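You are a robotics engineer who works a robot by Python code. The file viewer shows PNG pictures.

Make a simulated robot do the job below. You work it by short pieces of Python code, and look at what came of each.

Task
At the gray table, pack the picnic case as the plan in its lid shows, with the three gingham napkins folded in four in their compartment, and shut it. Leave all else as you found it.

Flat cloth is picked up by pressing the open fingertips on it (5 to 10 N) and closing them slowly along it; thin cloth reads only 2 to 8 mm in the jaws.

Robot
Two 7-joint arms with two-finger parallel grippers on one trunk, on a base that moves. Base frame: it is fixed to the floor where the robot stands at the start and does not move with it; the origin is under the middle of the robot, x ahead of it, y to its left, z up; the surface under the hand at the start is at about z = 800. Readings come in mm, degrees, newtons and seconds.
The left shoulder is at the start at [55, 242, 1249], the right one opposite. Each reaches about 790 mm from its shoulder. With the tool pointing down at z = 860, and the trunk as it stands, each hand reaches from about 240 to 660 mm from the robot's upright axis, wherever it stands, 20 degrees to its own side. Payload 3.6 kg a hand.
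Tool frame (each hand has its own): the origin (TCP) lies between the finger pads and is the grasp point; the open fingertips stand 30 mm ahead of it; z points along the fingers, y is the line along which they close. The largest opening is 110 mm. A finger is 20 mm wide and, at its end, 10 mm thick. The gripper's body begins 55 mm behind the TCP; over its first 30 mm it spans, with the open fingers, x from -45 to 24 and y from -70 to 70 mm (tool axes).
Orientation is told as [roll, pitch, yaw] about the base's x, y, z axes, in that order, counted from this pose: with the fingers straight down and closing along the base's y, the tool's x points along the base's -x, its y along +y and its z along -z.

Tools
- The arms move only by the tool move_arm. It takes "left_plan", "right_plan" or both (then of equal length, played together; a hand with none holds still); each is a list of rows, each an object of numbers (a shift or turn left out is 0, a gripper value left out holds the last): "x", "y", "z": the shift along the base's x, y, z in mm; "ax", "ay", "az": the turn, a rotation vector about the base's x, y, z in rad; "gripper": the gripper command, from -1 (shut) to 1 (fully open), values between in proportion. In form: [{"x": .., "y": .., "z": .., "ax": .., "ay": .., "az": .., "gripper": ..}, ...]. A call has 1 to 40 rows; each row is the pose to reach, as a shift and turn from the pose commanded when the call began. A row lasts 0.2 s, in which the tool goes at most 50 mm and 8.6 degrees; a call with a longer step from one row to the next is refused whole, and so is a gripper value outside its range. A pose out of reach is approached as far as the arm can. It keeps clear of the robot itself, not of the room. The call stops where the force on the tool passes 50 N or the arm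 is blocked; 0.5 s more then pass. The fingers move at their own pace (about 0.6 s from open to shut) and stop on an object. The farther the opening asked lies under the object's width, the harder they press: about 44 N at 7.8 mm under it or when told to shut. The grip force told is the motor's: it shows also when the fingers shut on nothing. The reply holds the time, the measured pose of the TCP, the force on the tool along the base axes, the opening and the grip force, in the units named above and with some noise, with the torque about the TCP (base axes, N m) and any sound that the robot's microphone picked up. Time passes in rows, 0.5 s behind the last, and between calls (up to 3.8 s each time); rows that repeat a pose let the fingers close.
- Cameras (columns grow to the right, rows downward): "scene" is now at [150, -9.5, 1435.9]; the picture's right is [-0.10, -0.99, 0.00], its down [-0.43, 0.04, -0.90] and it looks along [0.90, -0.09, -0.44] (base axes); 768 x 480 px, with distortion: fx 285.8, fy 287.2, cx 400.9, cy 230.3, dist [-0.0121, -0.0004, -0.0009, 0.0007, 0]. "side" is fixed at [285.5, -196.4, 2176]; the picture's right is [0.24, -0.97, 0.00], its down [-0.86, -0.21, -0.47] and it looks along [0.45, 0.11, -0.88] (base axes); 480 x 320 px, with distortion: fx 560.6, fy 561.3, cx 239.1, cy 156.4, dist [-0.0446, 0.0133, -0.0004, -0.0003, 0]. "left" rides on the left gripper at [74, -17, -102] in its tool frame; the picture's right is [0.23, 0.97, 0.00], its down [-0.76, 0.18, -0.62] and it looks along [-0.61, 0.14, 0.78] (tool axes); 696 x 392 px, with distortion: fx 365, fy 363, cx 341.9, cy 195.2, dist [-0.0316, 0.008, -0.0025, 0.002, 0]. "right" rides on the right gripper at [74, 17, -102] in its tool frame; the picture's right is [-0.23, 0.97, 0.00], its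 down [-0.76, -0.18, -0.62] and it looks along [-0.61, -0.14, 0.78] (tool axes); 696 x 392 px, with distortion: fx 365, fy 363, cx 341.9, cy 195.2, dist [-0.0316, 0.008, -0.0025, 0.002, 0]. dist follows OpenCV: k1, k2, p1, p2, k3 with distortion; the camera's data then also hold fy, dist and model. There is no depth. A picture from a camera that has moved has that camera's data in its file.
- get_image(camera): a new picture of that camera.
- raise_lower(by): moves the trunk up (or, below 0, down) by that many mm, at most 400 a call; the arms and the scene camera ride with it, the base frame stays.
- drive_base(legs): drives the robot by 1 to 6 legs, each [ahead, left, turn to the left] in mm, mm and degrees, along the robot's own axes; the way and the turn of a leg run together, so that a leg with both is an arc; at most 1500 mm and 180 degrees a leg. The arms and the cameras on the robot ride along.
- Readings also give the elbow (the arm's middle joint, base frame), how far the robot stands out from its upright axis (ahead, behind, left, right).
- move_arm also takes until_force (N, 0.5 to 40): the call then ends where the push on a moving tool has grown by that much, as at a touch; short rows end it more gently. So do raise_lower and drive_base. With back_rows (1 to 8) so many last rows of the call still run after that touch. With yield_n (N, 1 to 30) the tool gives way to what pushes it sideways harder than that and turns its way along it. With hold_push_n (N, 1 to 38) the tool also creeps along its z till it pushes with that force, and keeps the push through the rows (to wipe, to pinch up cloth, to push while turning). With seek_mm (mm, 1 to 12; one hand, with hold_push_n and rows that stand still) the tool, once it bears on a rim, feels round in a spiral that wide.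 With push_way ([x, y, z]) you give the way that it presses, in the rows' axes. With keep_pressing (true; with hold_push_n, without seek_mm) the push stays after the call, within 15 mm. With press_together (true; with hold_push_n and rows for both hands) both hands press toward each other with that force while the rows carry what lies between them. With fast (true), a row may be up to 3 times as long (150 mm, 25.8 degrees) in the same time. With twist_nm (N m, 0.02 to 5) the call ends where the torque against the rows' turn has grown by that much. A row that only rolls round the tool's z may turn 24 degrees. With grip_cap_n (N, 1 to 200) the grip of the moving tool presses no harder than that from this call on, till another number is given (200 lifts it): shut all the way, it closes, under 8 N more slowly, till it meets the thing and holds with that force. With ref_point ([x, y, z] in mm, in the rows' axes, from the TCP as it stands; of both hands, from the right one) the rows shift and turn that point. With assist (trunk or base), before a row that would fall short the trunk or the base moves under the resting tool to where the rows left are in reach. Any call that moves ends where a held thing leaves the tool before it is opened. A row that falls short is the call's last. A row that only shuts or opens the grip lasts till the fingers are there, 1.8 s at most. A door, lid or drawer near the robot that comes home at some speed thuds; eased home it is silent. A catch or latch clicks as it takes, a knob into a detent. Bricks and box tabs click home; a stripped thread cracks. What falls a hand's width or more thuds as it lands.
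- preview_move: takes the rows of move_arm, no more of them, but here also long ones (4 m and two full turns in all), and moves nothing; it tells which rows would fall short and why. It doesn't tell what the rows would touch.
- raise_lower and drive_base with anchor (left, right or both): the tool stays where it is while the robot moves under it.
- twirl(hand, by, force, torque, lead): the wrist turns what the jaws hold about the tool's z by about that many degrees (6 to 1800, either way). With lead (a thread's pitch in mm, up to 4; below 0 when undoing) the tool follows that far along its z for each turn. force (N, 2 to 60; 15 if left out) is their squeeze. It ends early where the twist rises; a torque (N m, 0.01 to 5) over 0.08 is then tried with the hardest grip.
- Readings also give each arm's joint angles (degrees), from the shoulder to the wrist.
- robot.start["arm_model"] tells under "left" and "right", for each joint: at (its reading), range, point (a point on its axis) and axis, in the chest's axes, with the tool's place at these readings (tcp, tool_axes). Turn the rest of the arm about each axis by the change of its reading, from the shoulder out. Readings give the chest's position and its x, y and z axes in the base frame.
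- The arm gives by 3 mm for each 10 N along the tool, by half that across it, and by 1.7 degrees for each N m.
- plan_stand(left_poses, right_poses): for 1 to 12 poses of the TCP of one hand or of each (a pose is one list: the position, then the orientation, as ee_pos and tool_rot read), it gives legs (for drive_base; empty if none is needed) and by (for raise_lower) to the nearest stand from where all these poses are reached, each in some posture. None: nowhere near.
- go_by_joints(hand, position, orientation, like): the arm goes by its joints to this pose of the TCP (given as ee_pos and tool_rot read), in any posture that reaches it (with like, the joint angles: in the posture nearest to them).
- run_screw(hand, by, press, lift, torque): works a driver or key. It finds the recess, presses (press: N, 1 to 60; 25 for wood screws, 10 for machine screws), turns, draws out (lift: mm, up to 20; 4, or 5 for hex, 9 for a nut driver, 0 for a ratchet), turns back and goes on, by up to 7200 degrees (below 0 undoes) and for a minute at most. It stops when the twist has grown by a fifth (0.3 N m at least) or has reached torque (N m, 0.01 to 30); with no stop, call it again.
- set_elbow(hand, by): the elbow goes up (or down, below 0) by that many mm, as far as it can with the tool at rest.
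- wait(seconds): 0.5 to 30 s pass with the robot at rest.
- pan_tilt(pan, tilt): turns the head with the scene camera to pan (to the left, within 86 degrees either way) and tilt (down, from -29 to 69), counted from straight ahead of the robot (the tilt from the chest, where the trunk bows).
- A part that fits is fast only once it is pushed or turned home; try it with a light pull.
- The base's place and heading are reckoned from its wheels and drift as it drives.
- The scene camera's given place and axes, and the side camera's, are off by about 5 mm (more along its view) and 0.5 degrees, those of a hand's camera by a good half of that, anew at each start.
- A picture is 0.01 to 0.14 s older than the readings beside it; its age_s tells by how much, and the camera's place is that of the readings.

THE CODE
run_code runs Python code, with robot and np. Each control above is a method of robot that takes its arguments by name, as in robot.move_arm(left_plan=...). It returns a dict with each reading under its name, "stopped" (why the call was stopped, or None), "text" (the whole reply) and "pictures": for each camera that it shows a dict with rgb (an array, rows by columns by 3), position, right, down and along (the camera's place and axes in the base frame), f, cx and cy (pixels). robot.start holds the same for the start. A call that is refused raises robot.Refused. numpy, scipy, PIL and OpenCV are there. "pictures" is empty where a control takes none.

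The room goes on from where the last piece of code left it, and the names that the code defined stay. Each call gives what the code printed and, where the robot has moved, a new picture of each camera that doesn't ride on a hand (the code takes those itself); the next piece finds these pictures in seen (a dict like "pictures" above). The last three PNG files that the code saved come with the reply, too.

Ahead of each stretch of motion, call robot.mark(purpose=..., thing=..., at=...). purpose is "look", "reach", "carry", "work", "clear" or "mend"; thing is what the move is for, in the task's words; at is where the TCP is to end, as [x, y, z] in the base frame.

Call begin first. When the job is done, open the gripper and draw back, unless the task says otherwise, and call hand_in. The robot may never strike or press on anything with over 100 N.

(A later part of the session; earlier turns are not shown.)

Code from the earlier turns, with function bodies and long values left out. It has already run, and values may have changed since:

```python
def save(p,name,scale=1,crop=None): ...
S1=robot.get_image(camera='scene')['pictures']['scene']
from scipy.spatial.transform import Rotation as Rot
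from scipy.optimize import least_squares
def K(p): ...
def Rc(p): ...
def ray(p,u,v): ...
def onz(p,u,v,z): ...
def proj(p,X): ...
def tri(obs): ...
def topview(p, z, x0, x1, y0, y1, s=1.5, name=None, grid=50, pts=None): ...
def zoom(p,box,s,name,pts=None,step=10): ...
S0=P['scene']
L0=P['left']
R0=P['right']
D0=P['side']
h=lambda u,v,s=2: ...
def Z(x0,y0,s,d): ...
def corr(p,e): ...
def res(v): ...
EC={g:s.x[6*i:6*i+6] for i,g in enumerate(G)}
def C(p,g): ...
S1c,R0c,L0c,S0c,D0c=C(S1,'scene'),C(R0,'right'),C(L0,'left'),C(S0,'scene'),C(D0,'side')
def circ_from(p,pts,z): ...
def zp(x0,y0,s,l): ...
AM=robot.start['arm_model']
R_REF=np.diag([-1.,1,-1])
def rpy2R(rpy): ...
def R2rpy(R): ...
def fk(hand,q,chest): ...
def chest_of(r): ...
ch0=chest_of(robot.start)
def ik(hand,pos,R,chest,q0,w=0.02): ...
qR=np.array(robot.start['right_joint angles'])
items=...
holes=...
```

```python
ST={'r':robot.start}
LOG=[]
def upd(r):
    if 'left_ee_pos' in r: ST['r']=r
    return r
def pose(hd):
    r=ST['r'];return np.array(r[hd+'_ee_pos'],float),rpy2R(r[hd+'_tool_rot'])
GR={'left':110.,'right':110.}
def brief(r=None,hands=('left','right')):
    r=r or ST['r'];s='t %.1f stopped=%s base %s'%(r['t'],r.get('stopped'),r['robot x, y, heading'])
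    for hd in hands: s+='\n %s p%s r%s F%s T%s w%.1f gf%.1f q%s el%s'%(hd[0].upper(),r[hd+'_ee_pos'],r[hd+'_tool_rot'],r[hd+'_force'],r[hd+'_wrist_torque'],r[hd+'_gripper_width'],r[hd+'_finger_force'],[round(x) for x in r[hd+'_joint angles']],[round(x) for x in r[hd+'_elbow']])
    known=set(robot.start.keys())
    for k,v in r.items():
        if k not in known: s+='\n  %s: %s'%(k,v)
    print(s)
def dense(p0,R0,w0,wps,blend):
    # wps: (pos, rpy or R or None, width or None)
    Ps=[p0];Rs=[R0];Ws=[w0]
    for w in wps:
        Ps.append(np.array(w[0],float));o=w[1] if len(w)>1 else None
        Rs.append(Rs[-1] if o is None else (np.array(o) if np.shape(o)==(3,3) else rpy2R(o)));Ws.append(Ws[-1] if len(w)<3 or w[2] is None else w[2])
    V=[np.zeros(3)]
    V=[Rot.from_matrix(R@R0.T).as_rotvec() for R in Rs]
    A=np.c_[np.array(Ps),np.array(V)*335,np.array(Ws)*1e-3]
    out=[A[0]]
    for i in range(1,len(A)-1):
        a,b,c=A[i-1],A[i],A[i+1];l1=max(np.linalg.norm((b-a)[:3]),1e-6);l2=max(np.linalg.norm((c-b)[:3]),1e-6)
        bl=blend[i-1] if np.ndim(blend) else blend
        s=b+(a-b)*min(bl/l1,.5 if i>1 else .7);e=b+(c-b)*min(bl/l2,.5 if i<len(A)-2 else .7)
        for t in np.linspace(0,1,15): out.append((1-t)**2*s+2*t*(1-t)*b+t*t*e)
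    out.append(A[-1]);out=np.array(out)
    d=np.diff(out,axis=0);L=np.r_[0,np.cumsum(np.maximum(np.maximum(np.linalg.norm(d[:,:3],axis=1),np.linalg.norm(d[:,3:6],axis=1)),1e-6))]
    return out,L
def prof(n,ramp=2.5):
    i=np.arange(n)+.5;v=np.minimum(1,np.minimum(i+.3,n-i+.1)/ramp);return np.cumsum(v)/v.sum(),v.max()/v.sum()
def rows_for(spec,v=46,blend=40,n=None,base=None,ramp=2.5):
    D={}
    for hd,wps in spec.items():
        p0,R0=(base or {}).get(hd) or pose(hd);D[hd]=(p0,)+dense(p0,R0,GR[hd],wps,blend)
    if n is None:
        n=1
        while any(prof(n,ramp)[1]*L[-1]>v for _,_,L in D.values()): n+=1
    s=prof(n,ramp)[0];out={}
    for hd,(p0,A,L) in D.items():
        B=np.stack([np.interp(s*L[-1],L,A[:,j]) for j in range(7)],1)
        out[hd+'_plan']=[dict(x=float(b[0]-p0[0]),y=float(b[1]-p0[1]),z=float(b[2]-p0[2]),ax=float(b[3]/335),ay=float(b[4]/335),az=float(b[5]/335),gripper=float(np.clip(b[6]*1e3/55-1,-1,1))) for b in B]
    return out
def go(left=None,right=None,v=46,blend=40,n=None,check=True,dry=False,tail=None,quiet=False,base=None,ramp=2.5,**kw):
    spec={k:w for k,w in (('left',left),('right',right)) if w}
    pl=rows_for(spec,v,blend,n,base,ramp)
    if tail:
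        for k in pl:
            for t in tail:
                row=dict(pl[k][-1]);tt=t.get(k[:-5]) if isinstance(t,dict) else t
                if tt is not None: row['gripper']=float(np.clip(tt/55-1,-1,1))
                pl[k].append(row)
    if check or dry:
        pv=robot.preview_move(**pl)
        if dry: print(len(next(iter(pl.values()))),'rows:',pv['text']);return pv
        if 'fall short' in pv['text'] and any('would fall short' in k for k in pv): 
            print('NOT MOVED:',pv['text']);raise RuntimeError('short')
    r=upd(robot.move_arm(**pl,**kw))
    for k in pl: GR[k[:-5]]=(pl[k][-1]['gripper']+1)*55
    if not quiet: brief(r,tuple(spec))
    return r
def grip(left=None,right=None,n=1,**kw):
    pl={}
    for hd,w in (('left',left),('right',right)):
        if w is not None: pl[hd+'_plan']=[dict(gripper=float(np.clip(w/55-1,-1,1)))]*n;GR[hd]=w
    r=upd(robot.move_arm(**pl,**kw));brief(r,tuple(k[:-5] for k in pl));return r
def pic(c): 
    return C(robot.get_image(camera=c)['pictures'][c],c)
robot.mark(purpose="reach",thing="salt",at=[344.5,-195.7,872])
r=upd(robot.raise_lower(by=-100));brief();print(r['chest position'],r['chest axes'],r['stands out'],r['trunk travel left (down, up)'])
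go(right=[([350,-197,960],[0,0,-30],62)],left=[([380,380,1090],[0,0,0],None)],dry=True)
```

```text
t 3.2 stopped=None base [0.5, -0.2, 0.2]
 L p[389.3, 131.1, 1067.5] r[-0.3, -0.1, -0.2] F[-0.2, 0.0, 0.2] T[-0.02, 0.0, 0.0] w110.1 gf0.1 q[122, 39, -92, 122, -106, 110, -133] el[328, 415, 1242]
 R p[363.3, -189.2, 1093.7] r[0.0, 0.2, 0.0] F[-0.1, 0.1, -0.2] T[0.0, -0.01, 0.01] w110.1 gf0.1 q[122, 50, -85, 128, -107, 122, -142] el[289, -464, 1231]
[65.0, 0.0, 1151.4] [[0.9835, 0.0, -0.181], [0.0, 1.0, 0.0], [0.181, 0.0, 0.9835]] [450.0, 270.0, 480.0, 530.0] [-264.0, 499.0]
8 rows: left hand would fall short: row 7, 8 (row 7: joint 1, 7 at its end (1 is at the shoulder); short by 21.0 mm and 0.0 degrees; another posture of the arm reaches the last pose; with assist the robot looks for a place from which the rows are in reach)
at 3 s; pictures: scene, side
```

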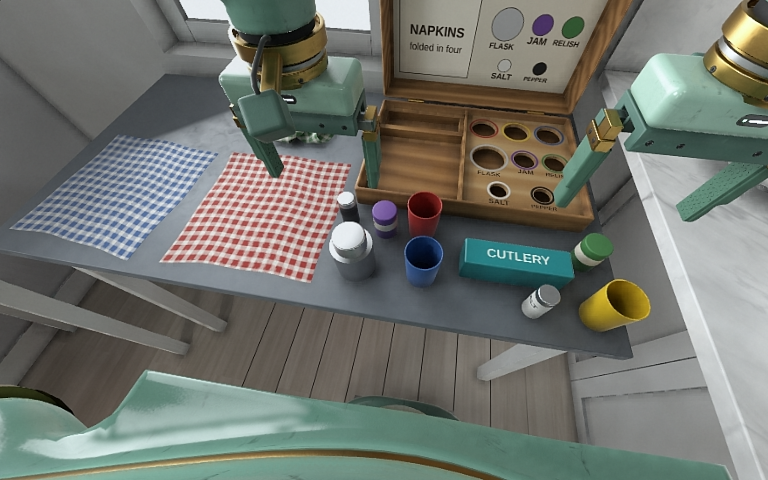

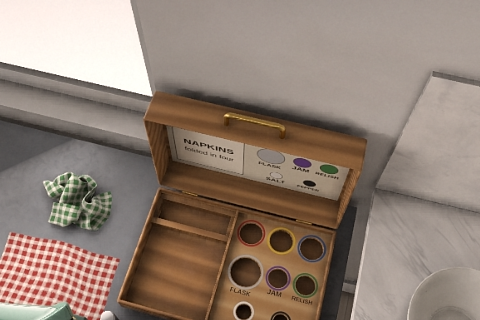

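```python
S2=pic('scene');print(S2['position'])
for z in (100,300,500,800): print(z,[onz(S2,u,v,z).round(0) for u,v in [(352,400),(400,396),(457,418)]])
zoom(S2,(320,360,500,440),6,'a.png')
for yw in (30,45,60): go(left=[([400,380,1070],[0,0,yw],None)],dry=True)
go(right=[([344,-196,960],[0,0,-30],62),([344,-196,872],None,62),([344,-196,940],None,62),([581,-140,940],None,62),([581,-140,876],None,62),([581,-140,960],None,62),([347,-303,960],[0,0,-40],62),([347,-303,882],None,62)],dry=True)
```

```text
[ 162.70625839    5.69964767 1293.01760158]
100 [array([173., 187., 100.]), array([210.,  17., 100.]), array([ 172., -191.,  100.])]
300 [array([171., 156., 300.]), array([202.,  15., 300.]), array([ 170., -158.,  300.])]
500 [array([170., 126., 500.]), array([194.,  13., 500.]), array([ 169., -125.,  500.])]
800 [array([167.,  80., 800.]), array([182.,  10., 800.]), array([166., -75., 800.])]
8 rows: every row is in reach
8 rows: every row is in reach
10 rows: every row is in reach
23 rows: every row is in reach
at 3 s; pictures: scene, side, a.png
```

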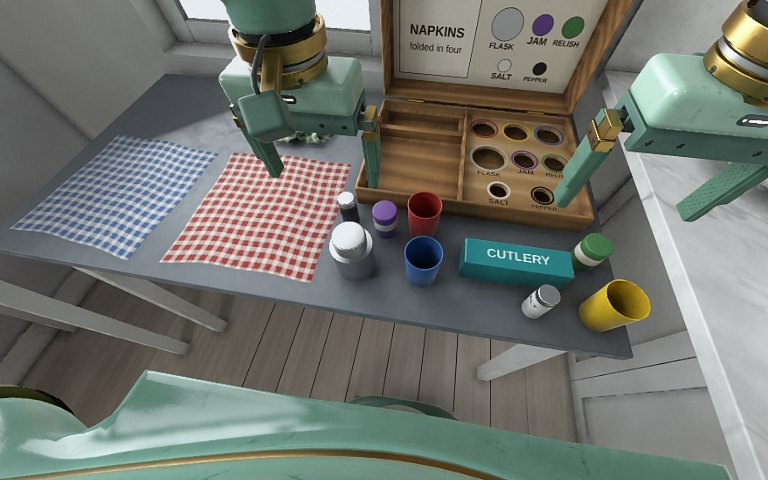

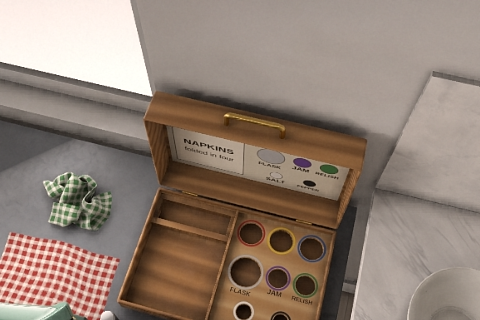

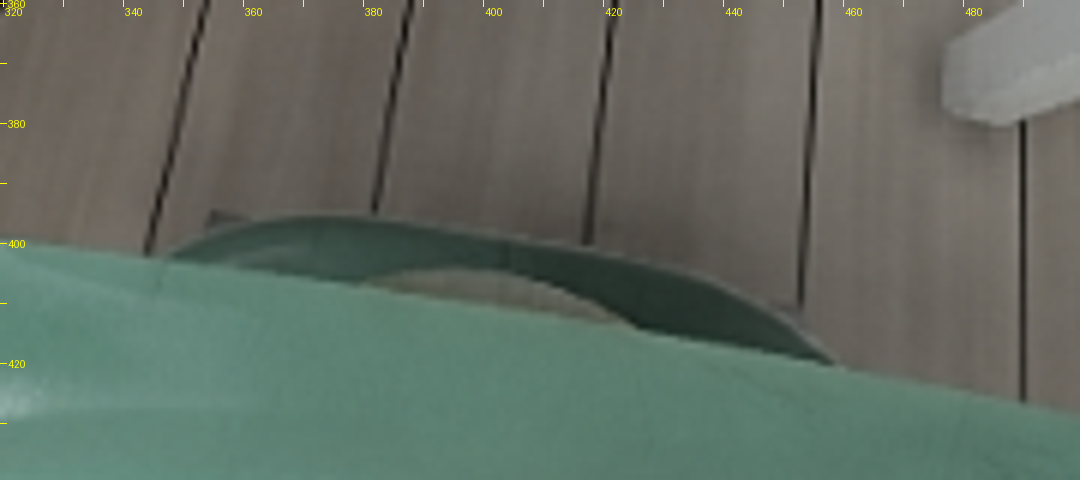

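```python
robot.mark(purpose="reach",thing="salt",at=[344.5,-195.7,872])
go(right=[([344.5,-195.7,935],[0,0,-35],60)],left=[([420,360,1070],[0,0,35],None)])
Ra=pic('right');La=pic('left')
def circle3(c,d,z,n=36): 
    t=np.linspace(0,2*np.pi,n,endpoint=False);return np.c_[c[0]+d/2*np.cos(t),c[1]+d/2*np.sin(t),np.full(n,z)]
zoom(Ra,(0,0,696,392),2,'a.png',pts=np.r_[circle3(items['salt'],33,875),circle3(items['salt'],34,802),circle3(items['yel'],62,889.5)],step=25)
save(La,'b.png',2)
```

```text
t 5.4 stopped=None base [0.6, -0.2, 0.2]
 L p[420.6, 360.1, 1069.2] r[0.1, -0.1, 34.8] F[0.1, -0.2, 0.2] T[0.01, 0.02, -0.01] w110.1 gf0.1 q[131, 72, -104, 115, -119, 124, -146] el[193, 531, 1203]
 R p[345.5, -196.0, 934.2] r[-0.1, 0.5, -35.0] F[-0.2, 0.3, -0.4] T[-0.03, -0.03, 0.01] w59.0 gf0.0 q[98, 55, -92, 139, -128, 107, -95] el[288, -480, 1137]
  left joints allow a turn about the tool's z of: [30.0, -340.0]
  right joints allow a turn about the tool's z of: [290.0, -90.0]
at 5 s; pictures: scene, side, a.png, b.png
```

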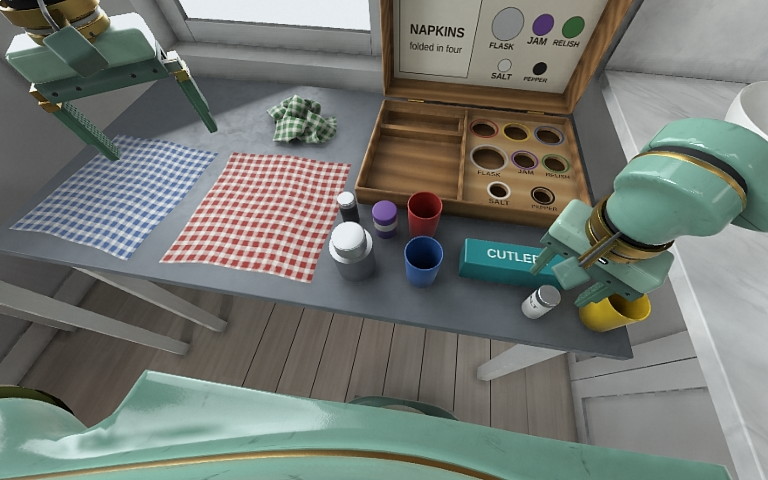

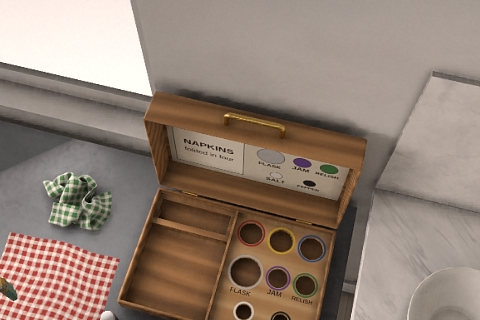

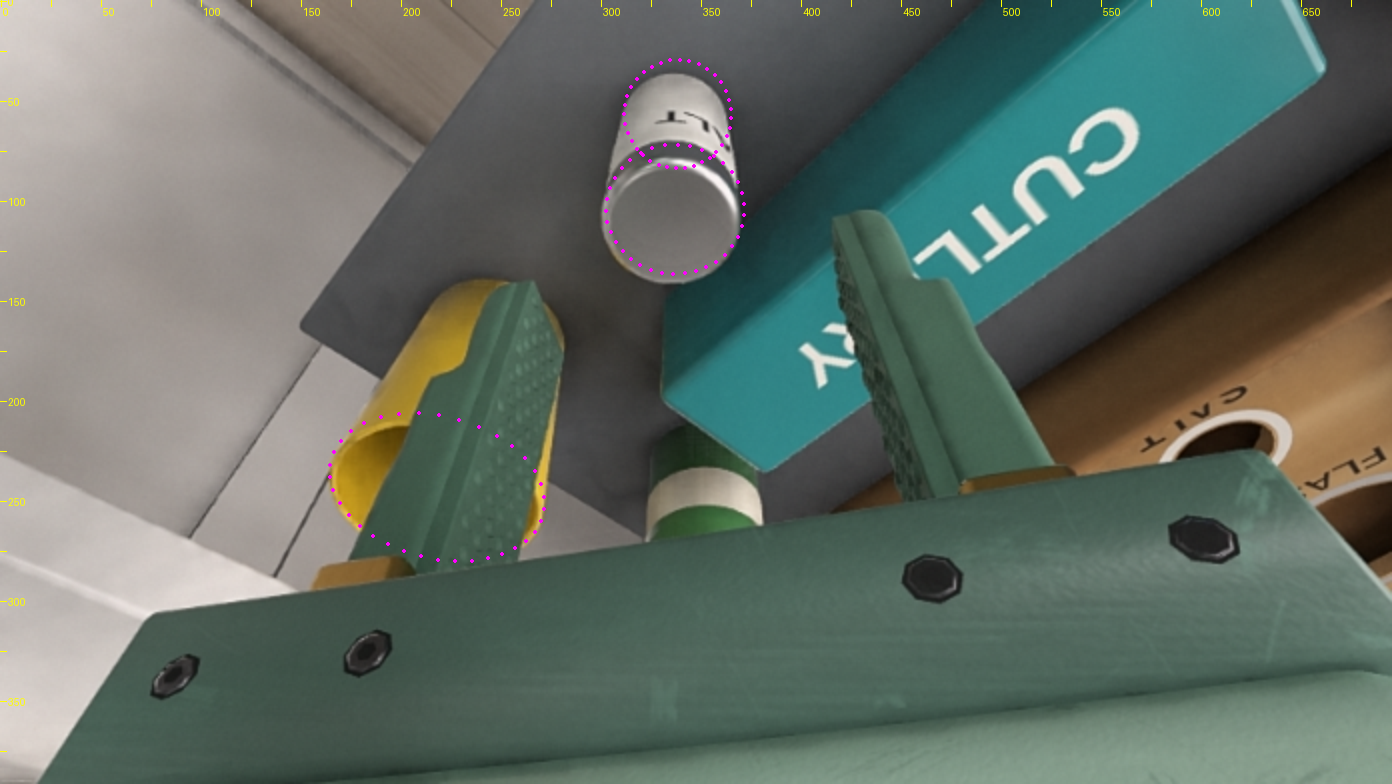

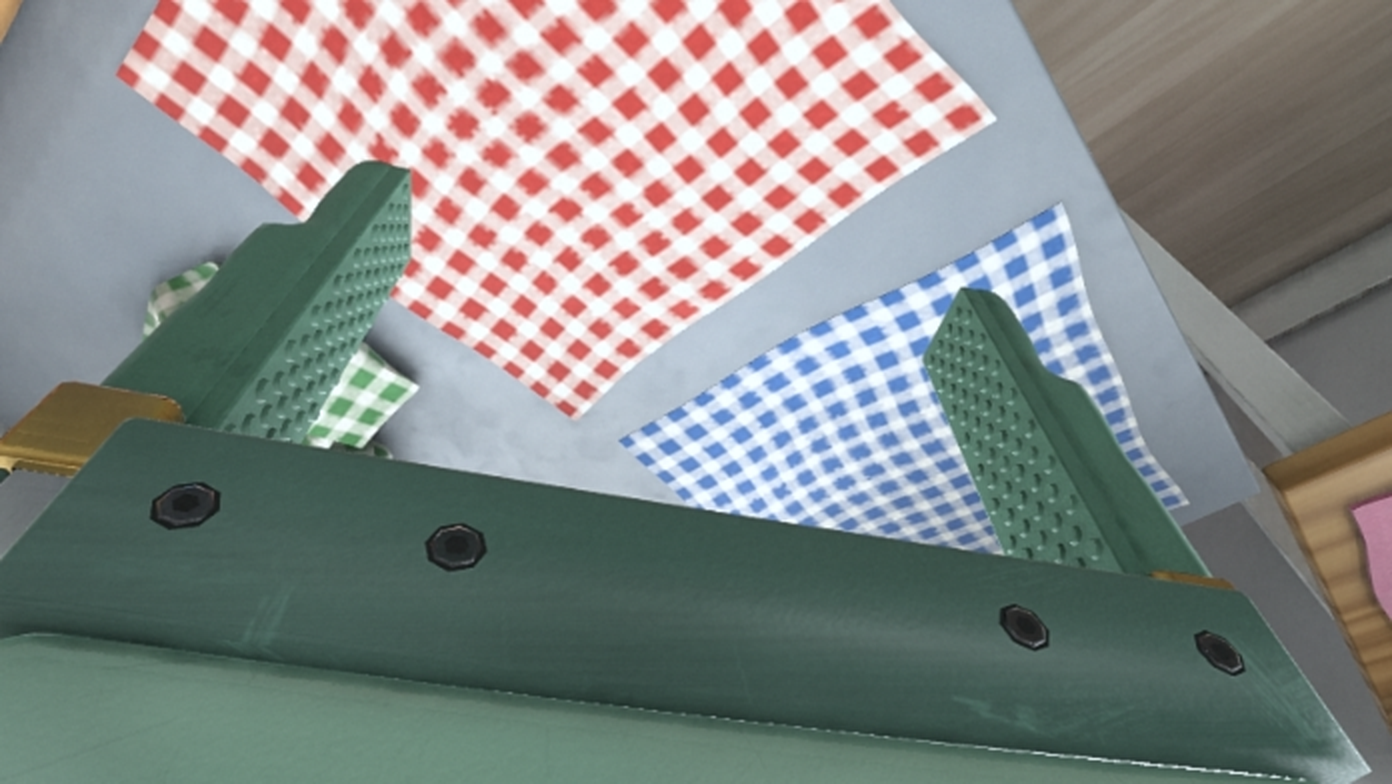

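```python
def t2w(hd,pts,r=None):
    r=r or ST['r'];return np.atleast_2d(pts)@rpy2R(r[hd+'_tool_rot']).T+np.array(r[hd+'_ee_pos'])
def fing(w): return np.array([[x,s*w/2,z] for s in(-1,1) for x,z in [(10,30),(-10,30),(10,15),(10,0),(10,-15),(10,-30),(-10,15),(-10,0)]]+[[10,s*(w/2+10),30] for s in (-1,1)])
zoom(Ra,(190,20,500,260),4,'a.png',pts=t2w('right',fing(59)))
zoom(R0c,(130,70,580,300),3,'b.png',pts=t2w('right',fing(110.1),robot.start))
zoom(L0c,(130,60,580,300),3,'c.png',pts=t2w('left',fing(110.1),robot.start))
```

```text
at 5 s; pictures: a.png, b.png, c.png
```

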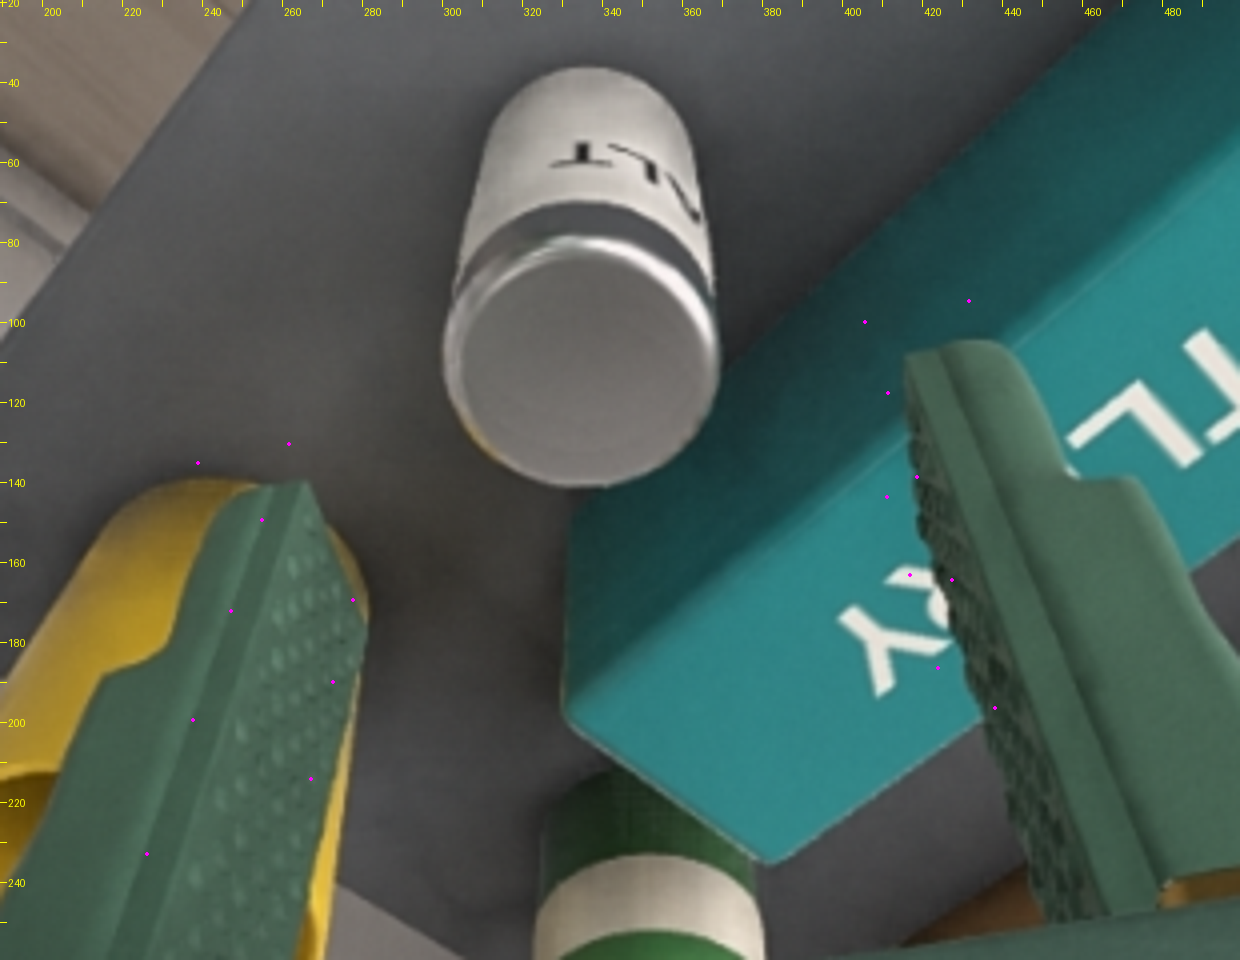

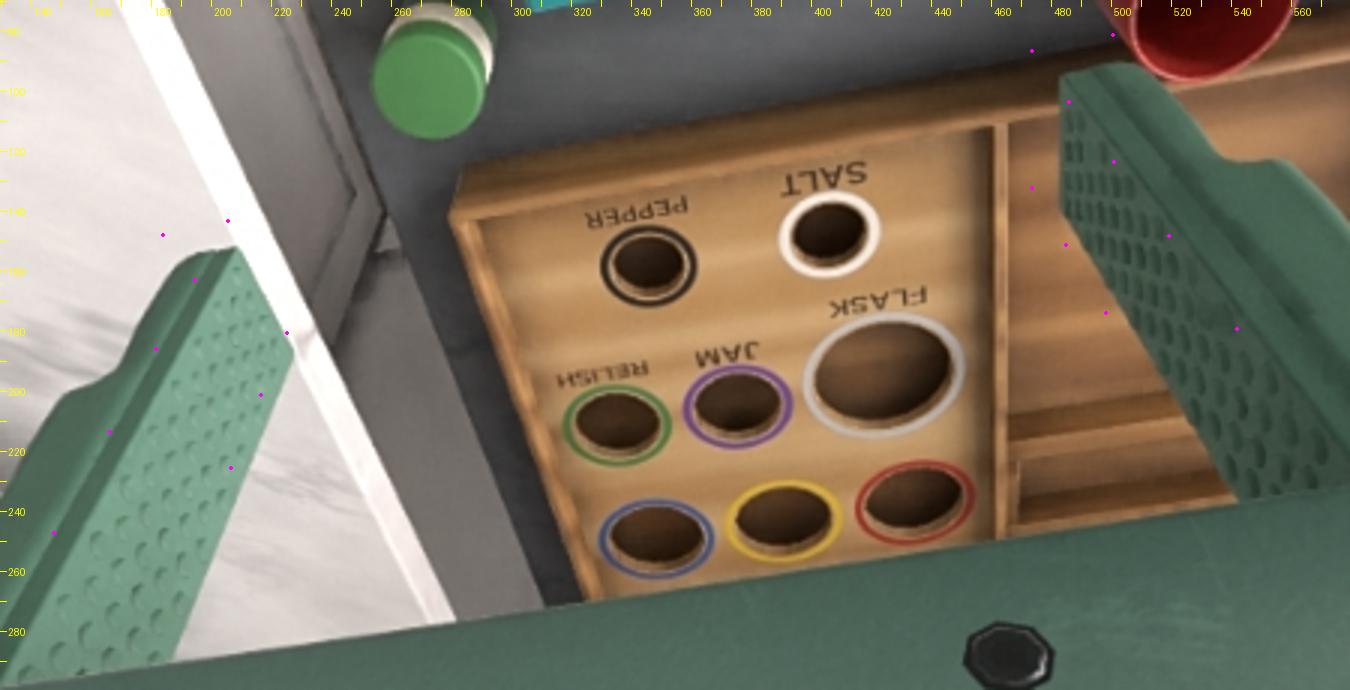

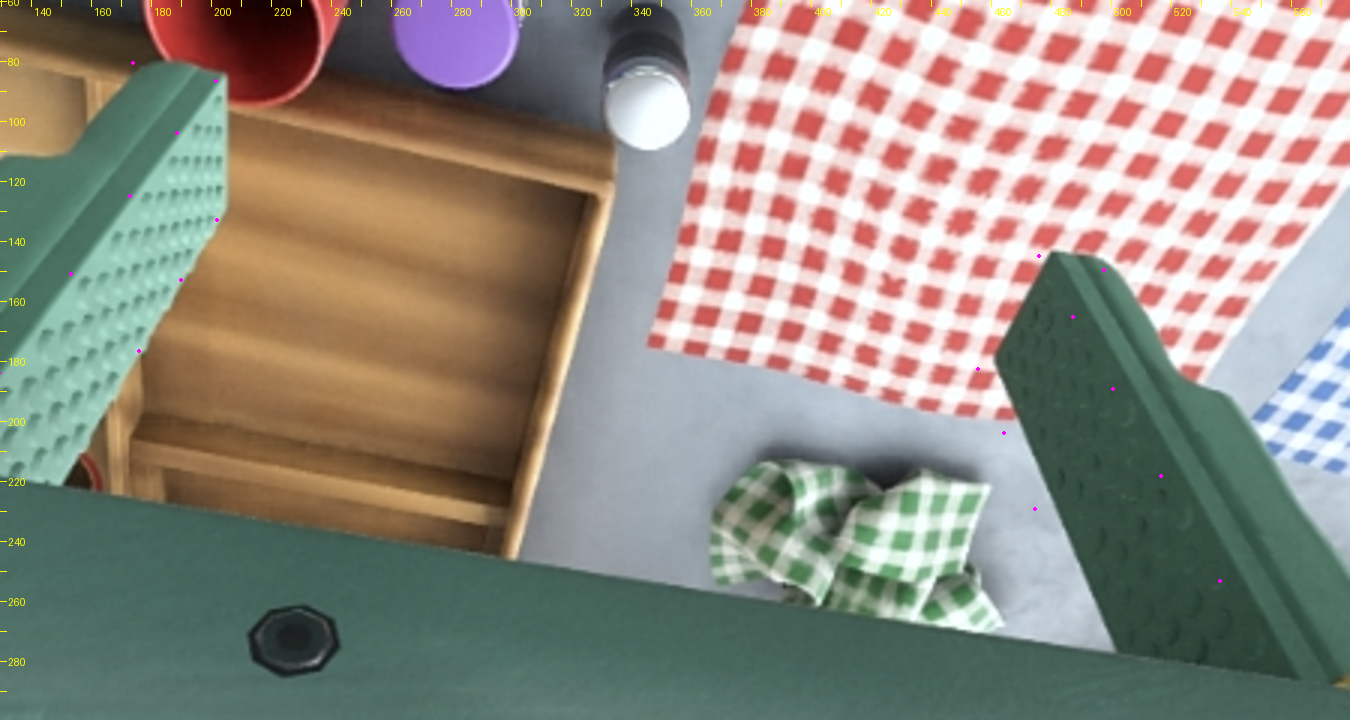

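```python
def raw(c): return robot.get_image(camera=c)['pictures'][c]
Ra_raw=raw('right');rA=ST['r']
def tips(w): return np.array([[10,-w/2,30],[-10,-w/2,30],[10,w/2,30],[-10,w/2,30]])
data={'right':[(Ra_raw,t2w('right',tips(59),rA)[:3],zp(190,20,4,[(306,482),(369,620),(904,354)])),(R0,t2w('right',tips(110.1),robot.start),zp(130,70,3,[(238,247),(294,352),(1060,76),(1060,207)]))],
      'left':[(L0,t2w('left',tips(110.1),robot.start),zp(130,60,3,[(228,75),(228,207),(1053,251),(994,358)]))]}
ECW={k:v.copy() for k,v in EC.items()}
for hd in data:
    def f(e): return np.concatenate([((proj(corr(p,e),X)-np.array(uv))/.6).ravel() for p,X,uv in data[hd]]+[e[:3]/3,(e[3:]-.5*ECW[hd][3:])/.3])
    s=least_squares(f,np.zeros(6));print(hd,s.x.round(2),(s.fun*.6).round(1));EC[hd]=s.x
Ra=C(Ra_raw,'right')
for z in (872,875,878): print(z,circ_from(Ra,zp(190,20,4,[(460,365),(582,247),(705,365),(582,486),(495,282),(668,282),(668,450),(495,450)]),z))
print('base',circ_from(Ra,zp(190,20,4,[(487,140),(520,90),(588,66),(655,88),(690,140)]),802))
```

```text
right [-1.78 -4.23  1.49  0.4  -0.46  0.05] [ 0.3 -2.1  0.5  2.6 -1.7 -0.5 -0.2 -1.2  0.9  1.1  0.6 -0.8 -0.3  1.2
 -0.4 -0.8  0.3  0.7 -0.5  0.1]
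left [-0.44  0.37  3.59  0.45 -0.02  0.02] [ 0.3 -1.3  0.2  1.5  0.2 -1.2 -0.8  1.2 -0.1  0.1  0.7  0.5  0.3  0.1]
872 (array([ 343.2, -199.5]), 30.1)
875 (array([ 342.3, -198.4]), 29.5)
878 (array([ 341.3, -197.3]), 28.9)
base (array([ 343.2, -199.5]), 33.5)
at 5 s; pictures: none, as the robot has not moved
```

```python
robot.mark(purpose="reach",thing="salt",at=[343.2,-199.5,868])
go(right=[([343.2,-199.5,900],[0,0,-35],56),([343.2,-199.5,868],None,54)],v=30,blend=15)
grip(right=0,grip_cap_n=22)
Rb=pic('right');rB=ST['r']
save(Rb,'a.png',2)
```

```text
t 6.8 stopped=None base [0.7, -0.0, 0.2]
 R p[343.8, -196.7, 868.8] r[-0.3, -0.4, -34.9] F[-0.1, 0.1, 0.1] T[-0.01, -0.01, 0.01] w53.0 gf0.1 q[90, 54, -99, 137, -138, 100, -92] el[286, -478, 1104]
  right joints allow a turn about the tool's z of: [290.0, -100.0]
  the right forearm leant on something, up to 35 N: 
  hardest press of base, trunk or arm so far: 35 N
t 8.2 stopped=None base [0.6, -0.3, 0.2]
 R p[342.4, -199.7, 868.8] r[0.1, -0.5, -35.1] F[0.8, -0.8, 3.1] T[-0.1, 0.02, 0.0] w33.1 gf19.0 q[89, 55, -99, 137, -139, 100, -91] el[284, -480, 1104]
  left_mean force: [-0.13, 0.09, 0.08]
  right_mean force: [0.18, -0.03, 1.11]
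  right joints allow a turn about the tool's z of: [290.0, -100.0]
  the right forearm leant on something, up to 36 N: 
  hardest press of base, trunk or arm so far: 35 N
at 8 s; hardest press of base, trunk or arm so far: 35 N; pictures: scene, side, a.png
```

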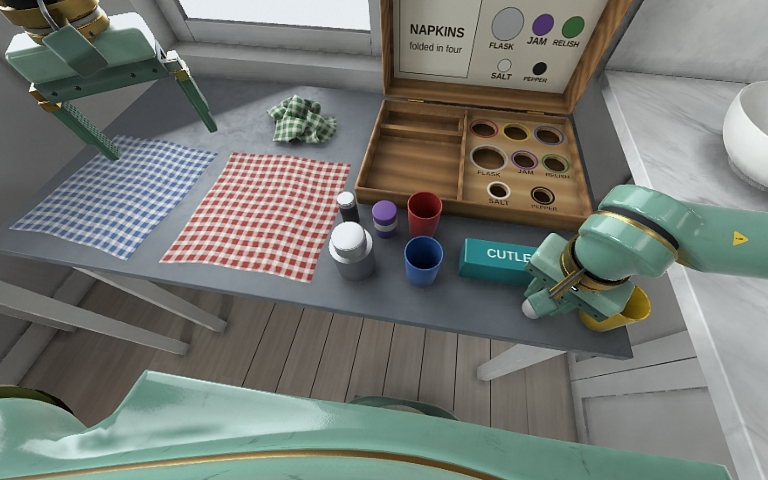

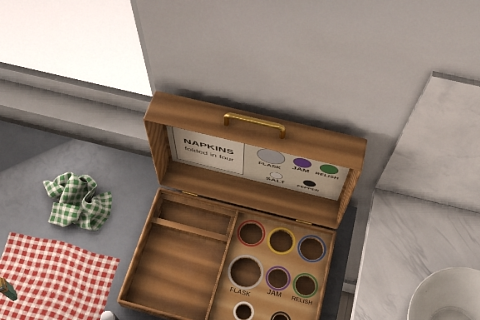

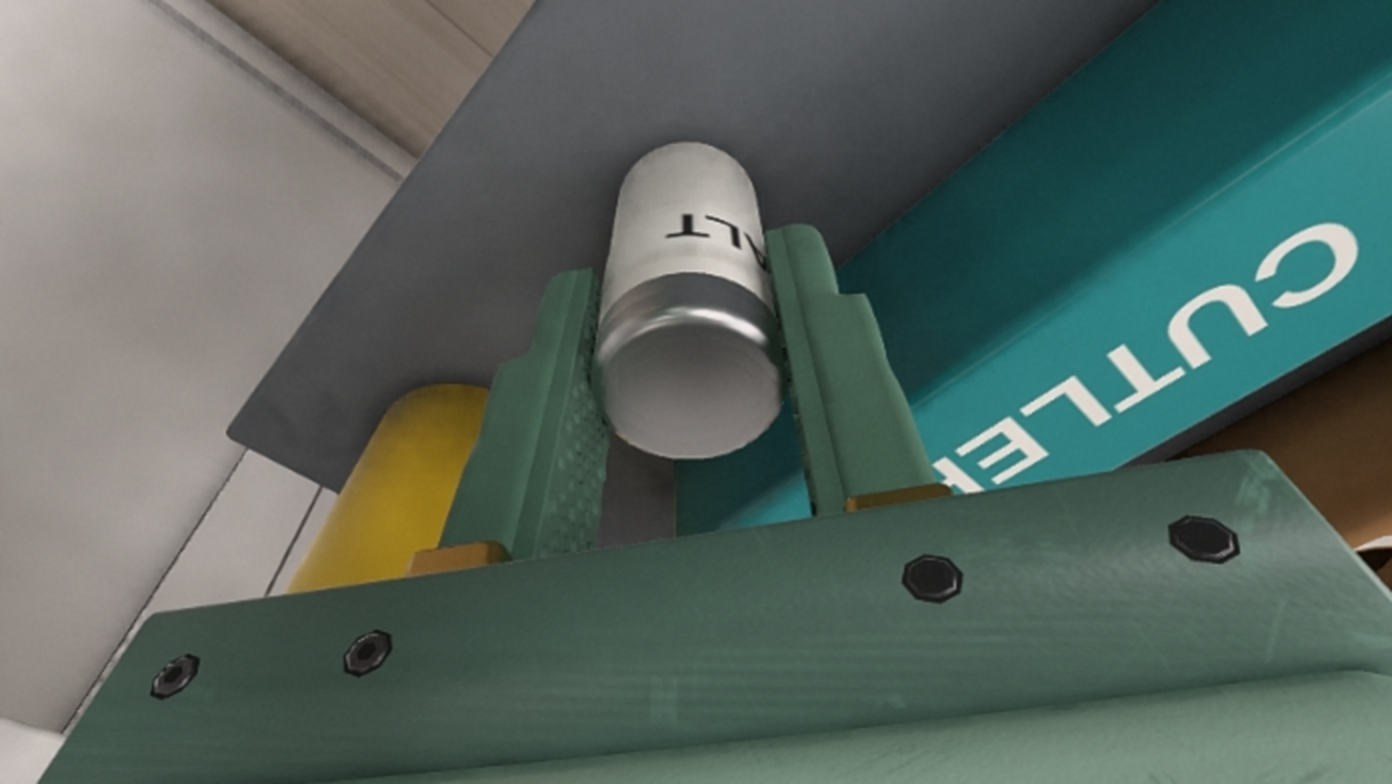

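```python
robot.mark(purpose="look",thing="right forearm and the counter",at=[342.4,-199.7,868.8])
r=upd(robot.pan_tilt(pan=-55,tilt=40));brief(r,('right',))
S3=pic('scene');save(S3,'a.png',2)
```

```text
t 9.9 stopped=None base [0.6, -0.2, 0.2]
 R p[342.4, -199.5, 868.8] r[0.1, -0.5, -35.1] F[0.3, -0.4, 3.4] T[-0.15, 0.03, 0.0] w33.1 gf18.7 q[89, 55, -99, 137, -139, 100, -91] el[285, -479, 1104]
  hardest press of base, trunk or arm so far: 35 N
at 10 s; hardest press of base, trunk or arm so far: 35 N; pictures: scene, side, a.png
```

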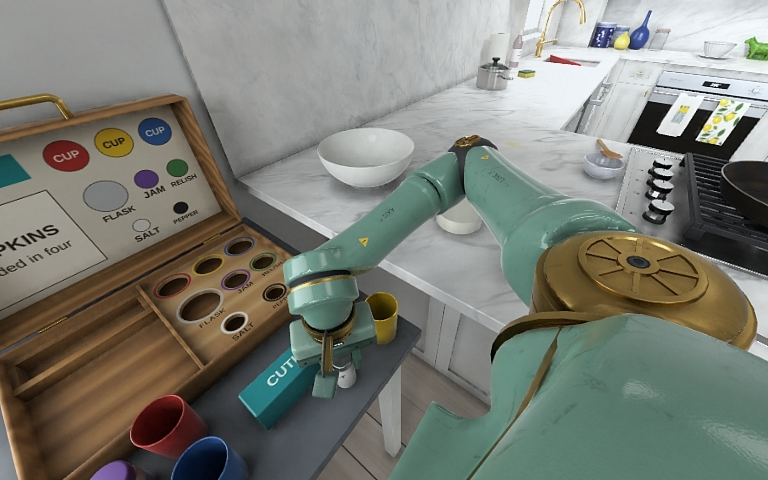

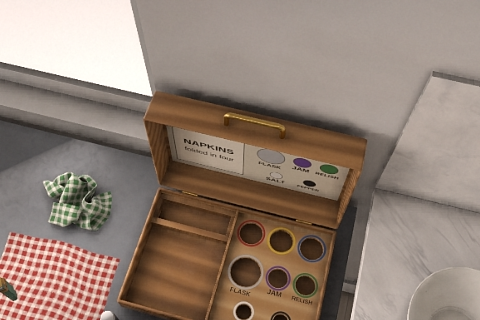

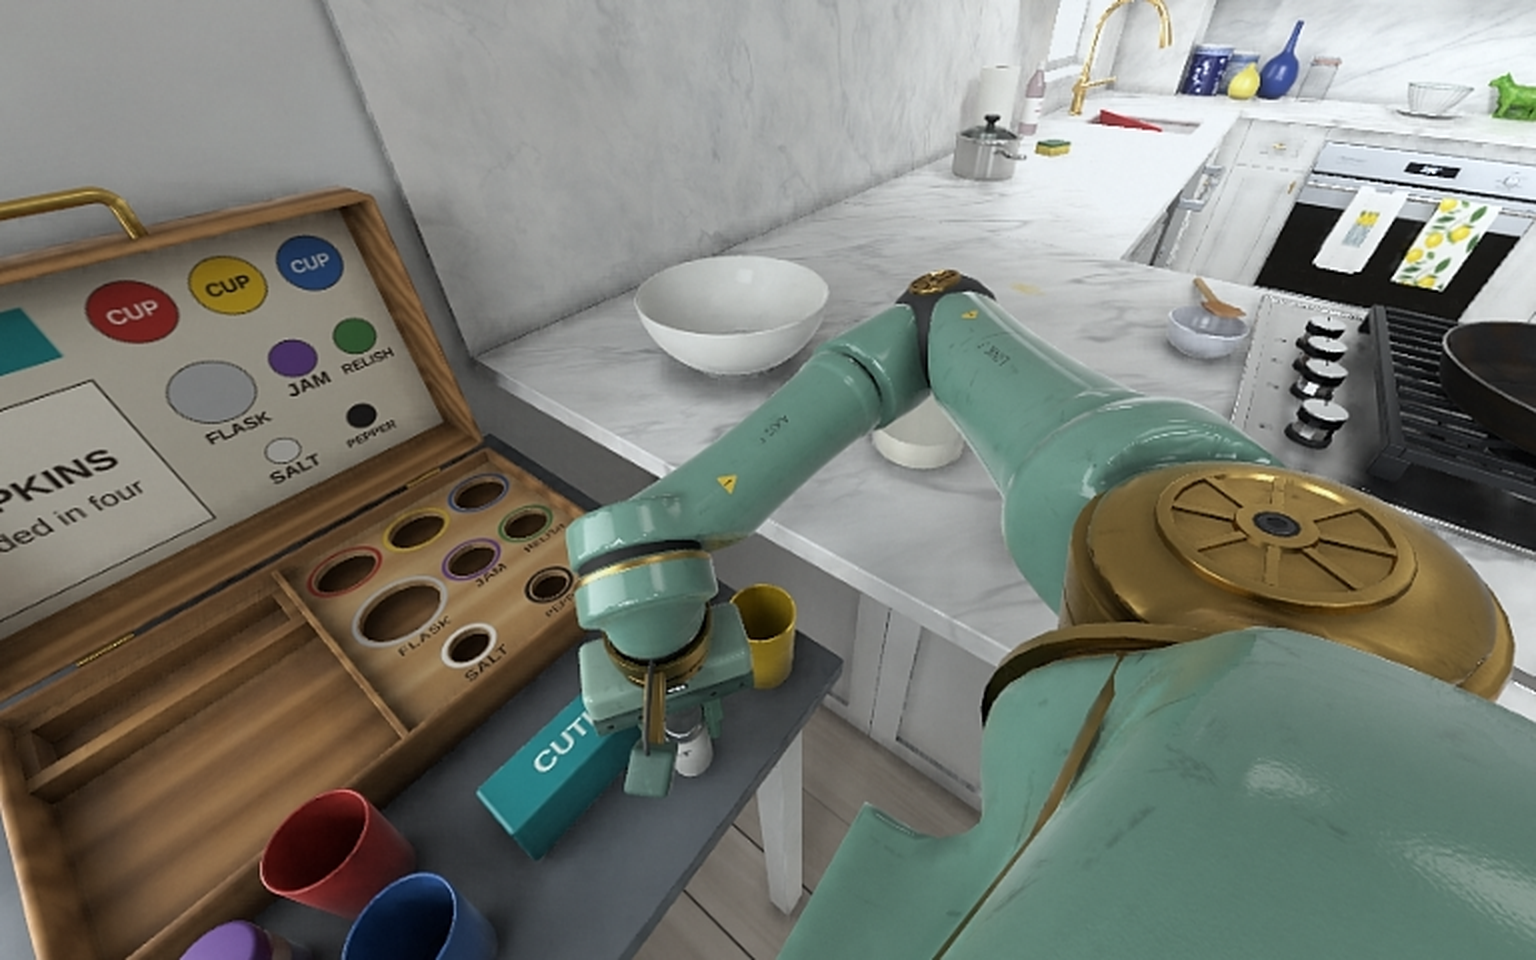

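```python
S0c,S1c,R0c=corr(S0,ECW['scene']),corr(S1,ECW['scene']),corr(R0,ECW['right'])
print('jug base S3',circ_from(S3,zp(0,0,2,[(874,440),(890,461),(920,469),(950,461),(963,442)]),910))
print('jug base S1',circ_from(S1c,zp(0,0,2,[(1446,620),(1460,660),(1490,690),(1530,706),(1462,592)]),910))
print('jug base R0',circ_from(R0c,zp(0,0,2,[(5,57),(50,100),(81,160),(70,205),(40,235)]),910))
for z in (1000,1020,1040,1060,1080): print('rim',z,[onz(S0c,*h(u,v),z).round(0) for u,v in [(1468,748),(1500,742),(1400,728)]])
print('brown thing',[onz(S1c,*h(1480,850),z).round(0) for z in (920,960,1000,1040)])
ch=chest_of(ST['r']);p,R,pts=fk('right',ST['r']['right_joint angles'],ch);print(np.round(pts))
zoom(S3,(380,110,560,260),7,'a.png',pts=np.array(pts))
zoom(S0c,(640,330,768,480),6,'b.png')
```

```text
jug base S3 (array([ 334.9, -583.5]), 103.2)
jug base S1 (array([ 328.3, -567.4]), 98.0)
jug base R0 (array([ 327.4, -581.1]), 122.2)
rim 1000 [array([ 423., -630., 1000.]), array([ 425., -666., 1000.]), array([ 448., -591., 1000.])]
rim 1020 [array([ 410., -602., 1020.]), array([ 412., -636., 1020.]), array([ 435., -565., 1020.])]
rim 1040 [array([ 397., -574., 1040.]), array([ 399., -606., 1040.]), array([ 421., -539., 1040.])]
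rim 1060 [array([ 385., -546., 1060.]), array([ 386., -577., 1060.]), array([ 407., -512., 1060.])]
rim 1080 [array([ 372., -518., 1080.]), array([ 374., -547., 1080.]), array([ 393., -486., 1080.])]
brown thing [array([ 171., -465.,  920.]), array([ 167., -425.,  960.]), array([ 163., -386., 1000.]), array([ 159., -346., 1040.])]
[[  85. -174. 1148.]
 [  85. -242. 1148.]
 [ 138. -318. 1137.]
 [ 284. -479. 1104.]
 [ 321. -392. 1084.]
 [ 341. -199. 1059.]
 [ 341. -199. 1004.]]
at 10 s; hardest press of base, trunk or arm so far: 35 N; pictures: a.png, b.png
```

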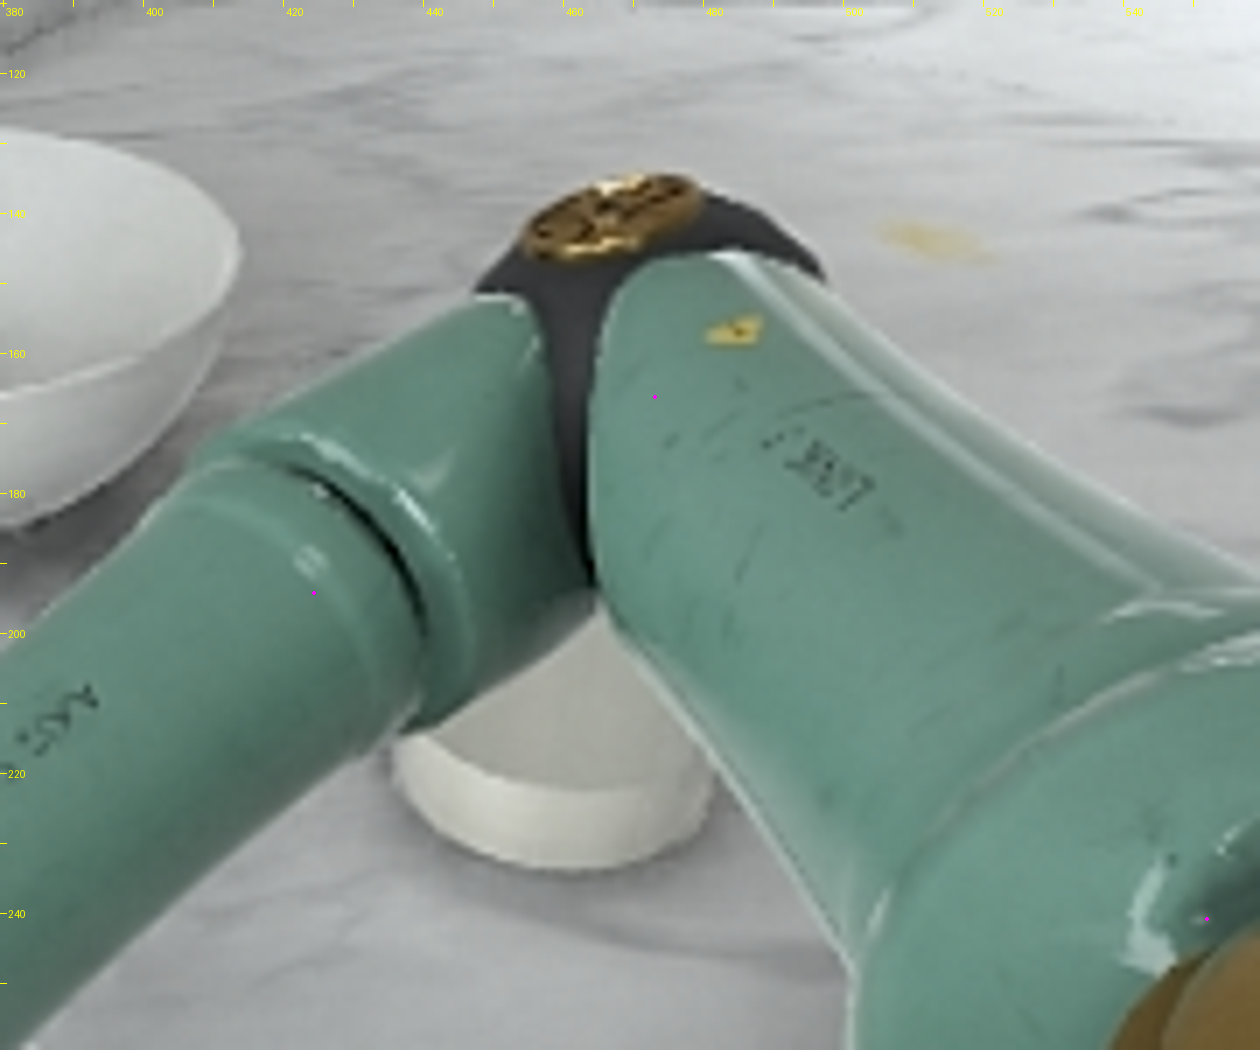

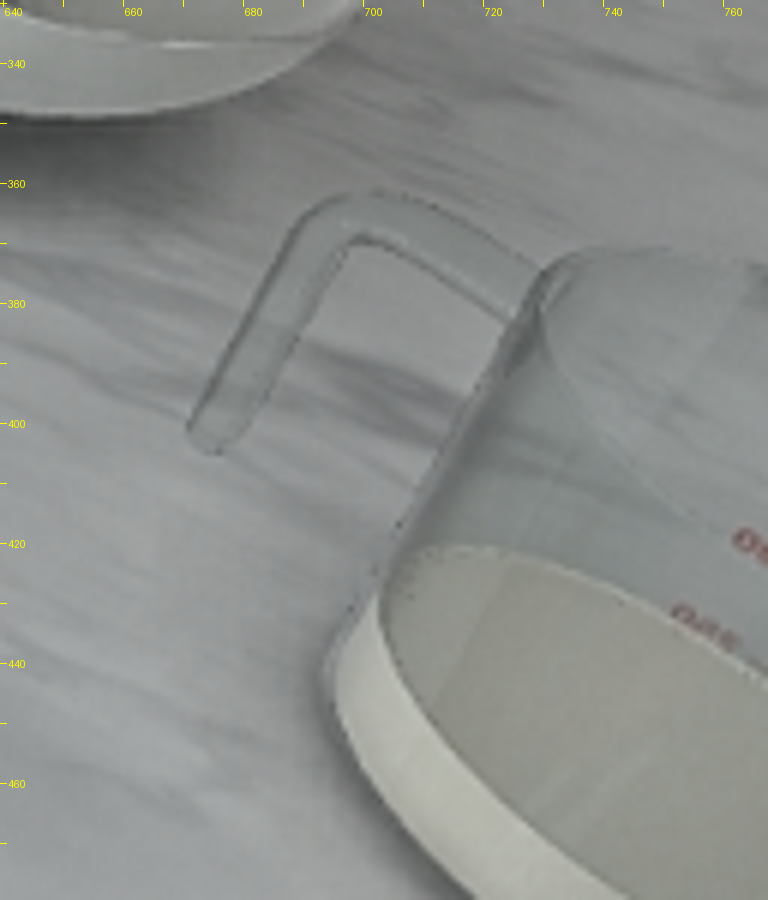

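```python
robot.mark(purpose="mend",thing="right elbow, clear of the jug",at=[342.4,-199.5,868.8])
r=upd(robot.set_elbow(hand='right',by=140));brief(r,('right',))
S4=pic('scene');save(S4,'a.png',2)
Rb=pic('right');rB=ST['r']
zoom(Rb,(260,50,440,250),5,'b.png')
```

```text
t 11.4 stopped=None base [0.6, -0.2, 0.2]
 R p[343.1, -199.9, 868.7] r[0.3, -0.1, -35.2] F[-0.4, 0.5, 1.7] T[-0.01, 0.06, 0.0] w33.1 gf18.9 q[126, 40, -141, 137, -118, 61, -69] el[321, -427, 1238]
  hardest press of base, trunk or arm so far: 35 N
at 11 s; hardest press of base, trunk or arm so far: 35 N; pictures: scene, side, a.png, b.png
```

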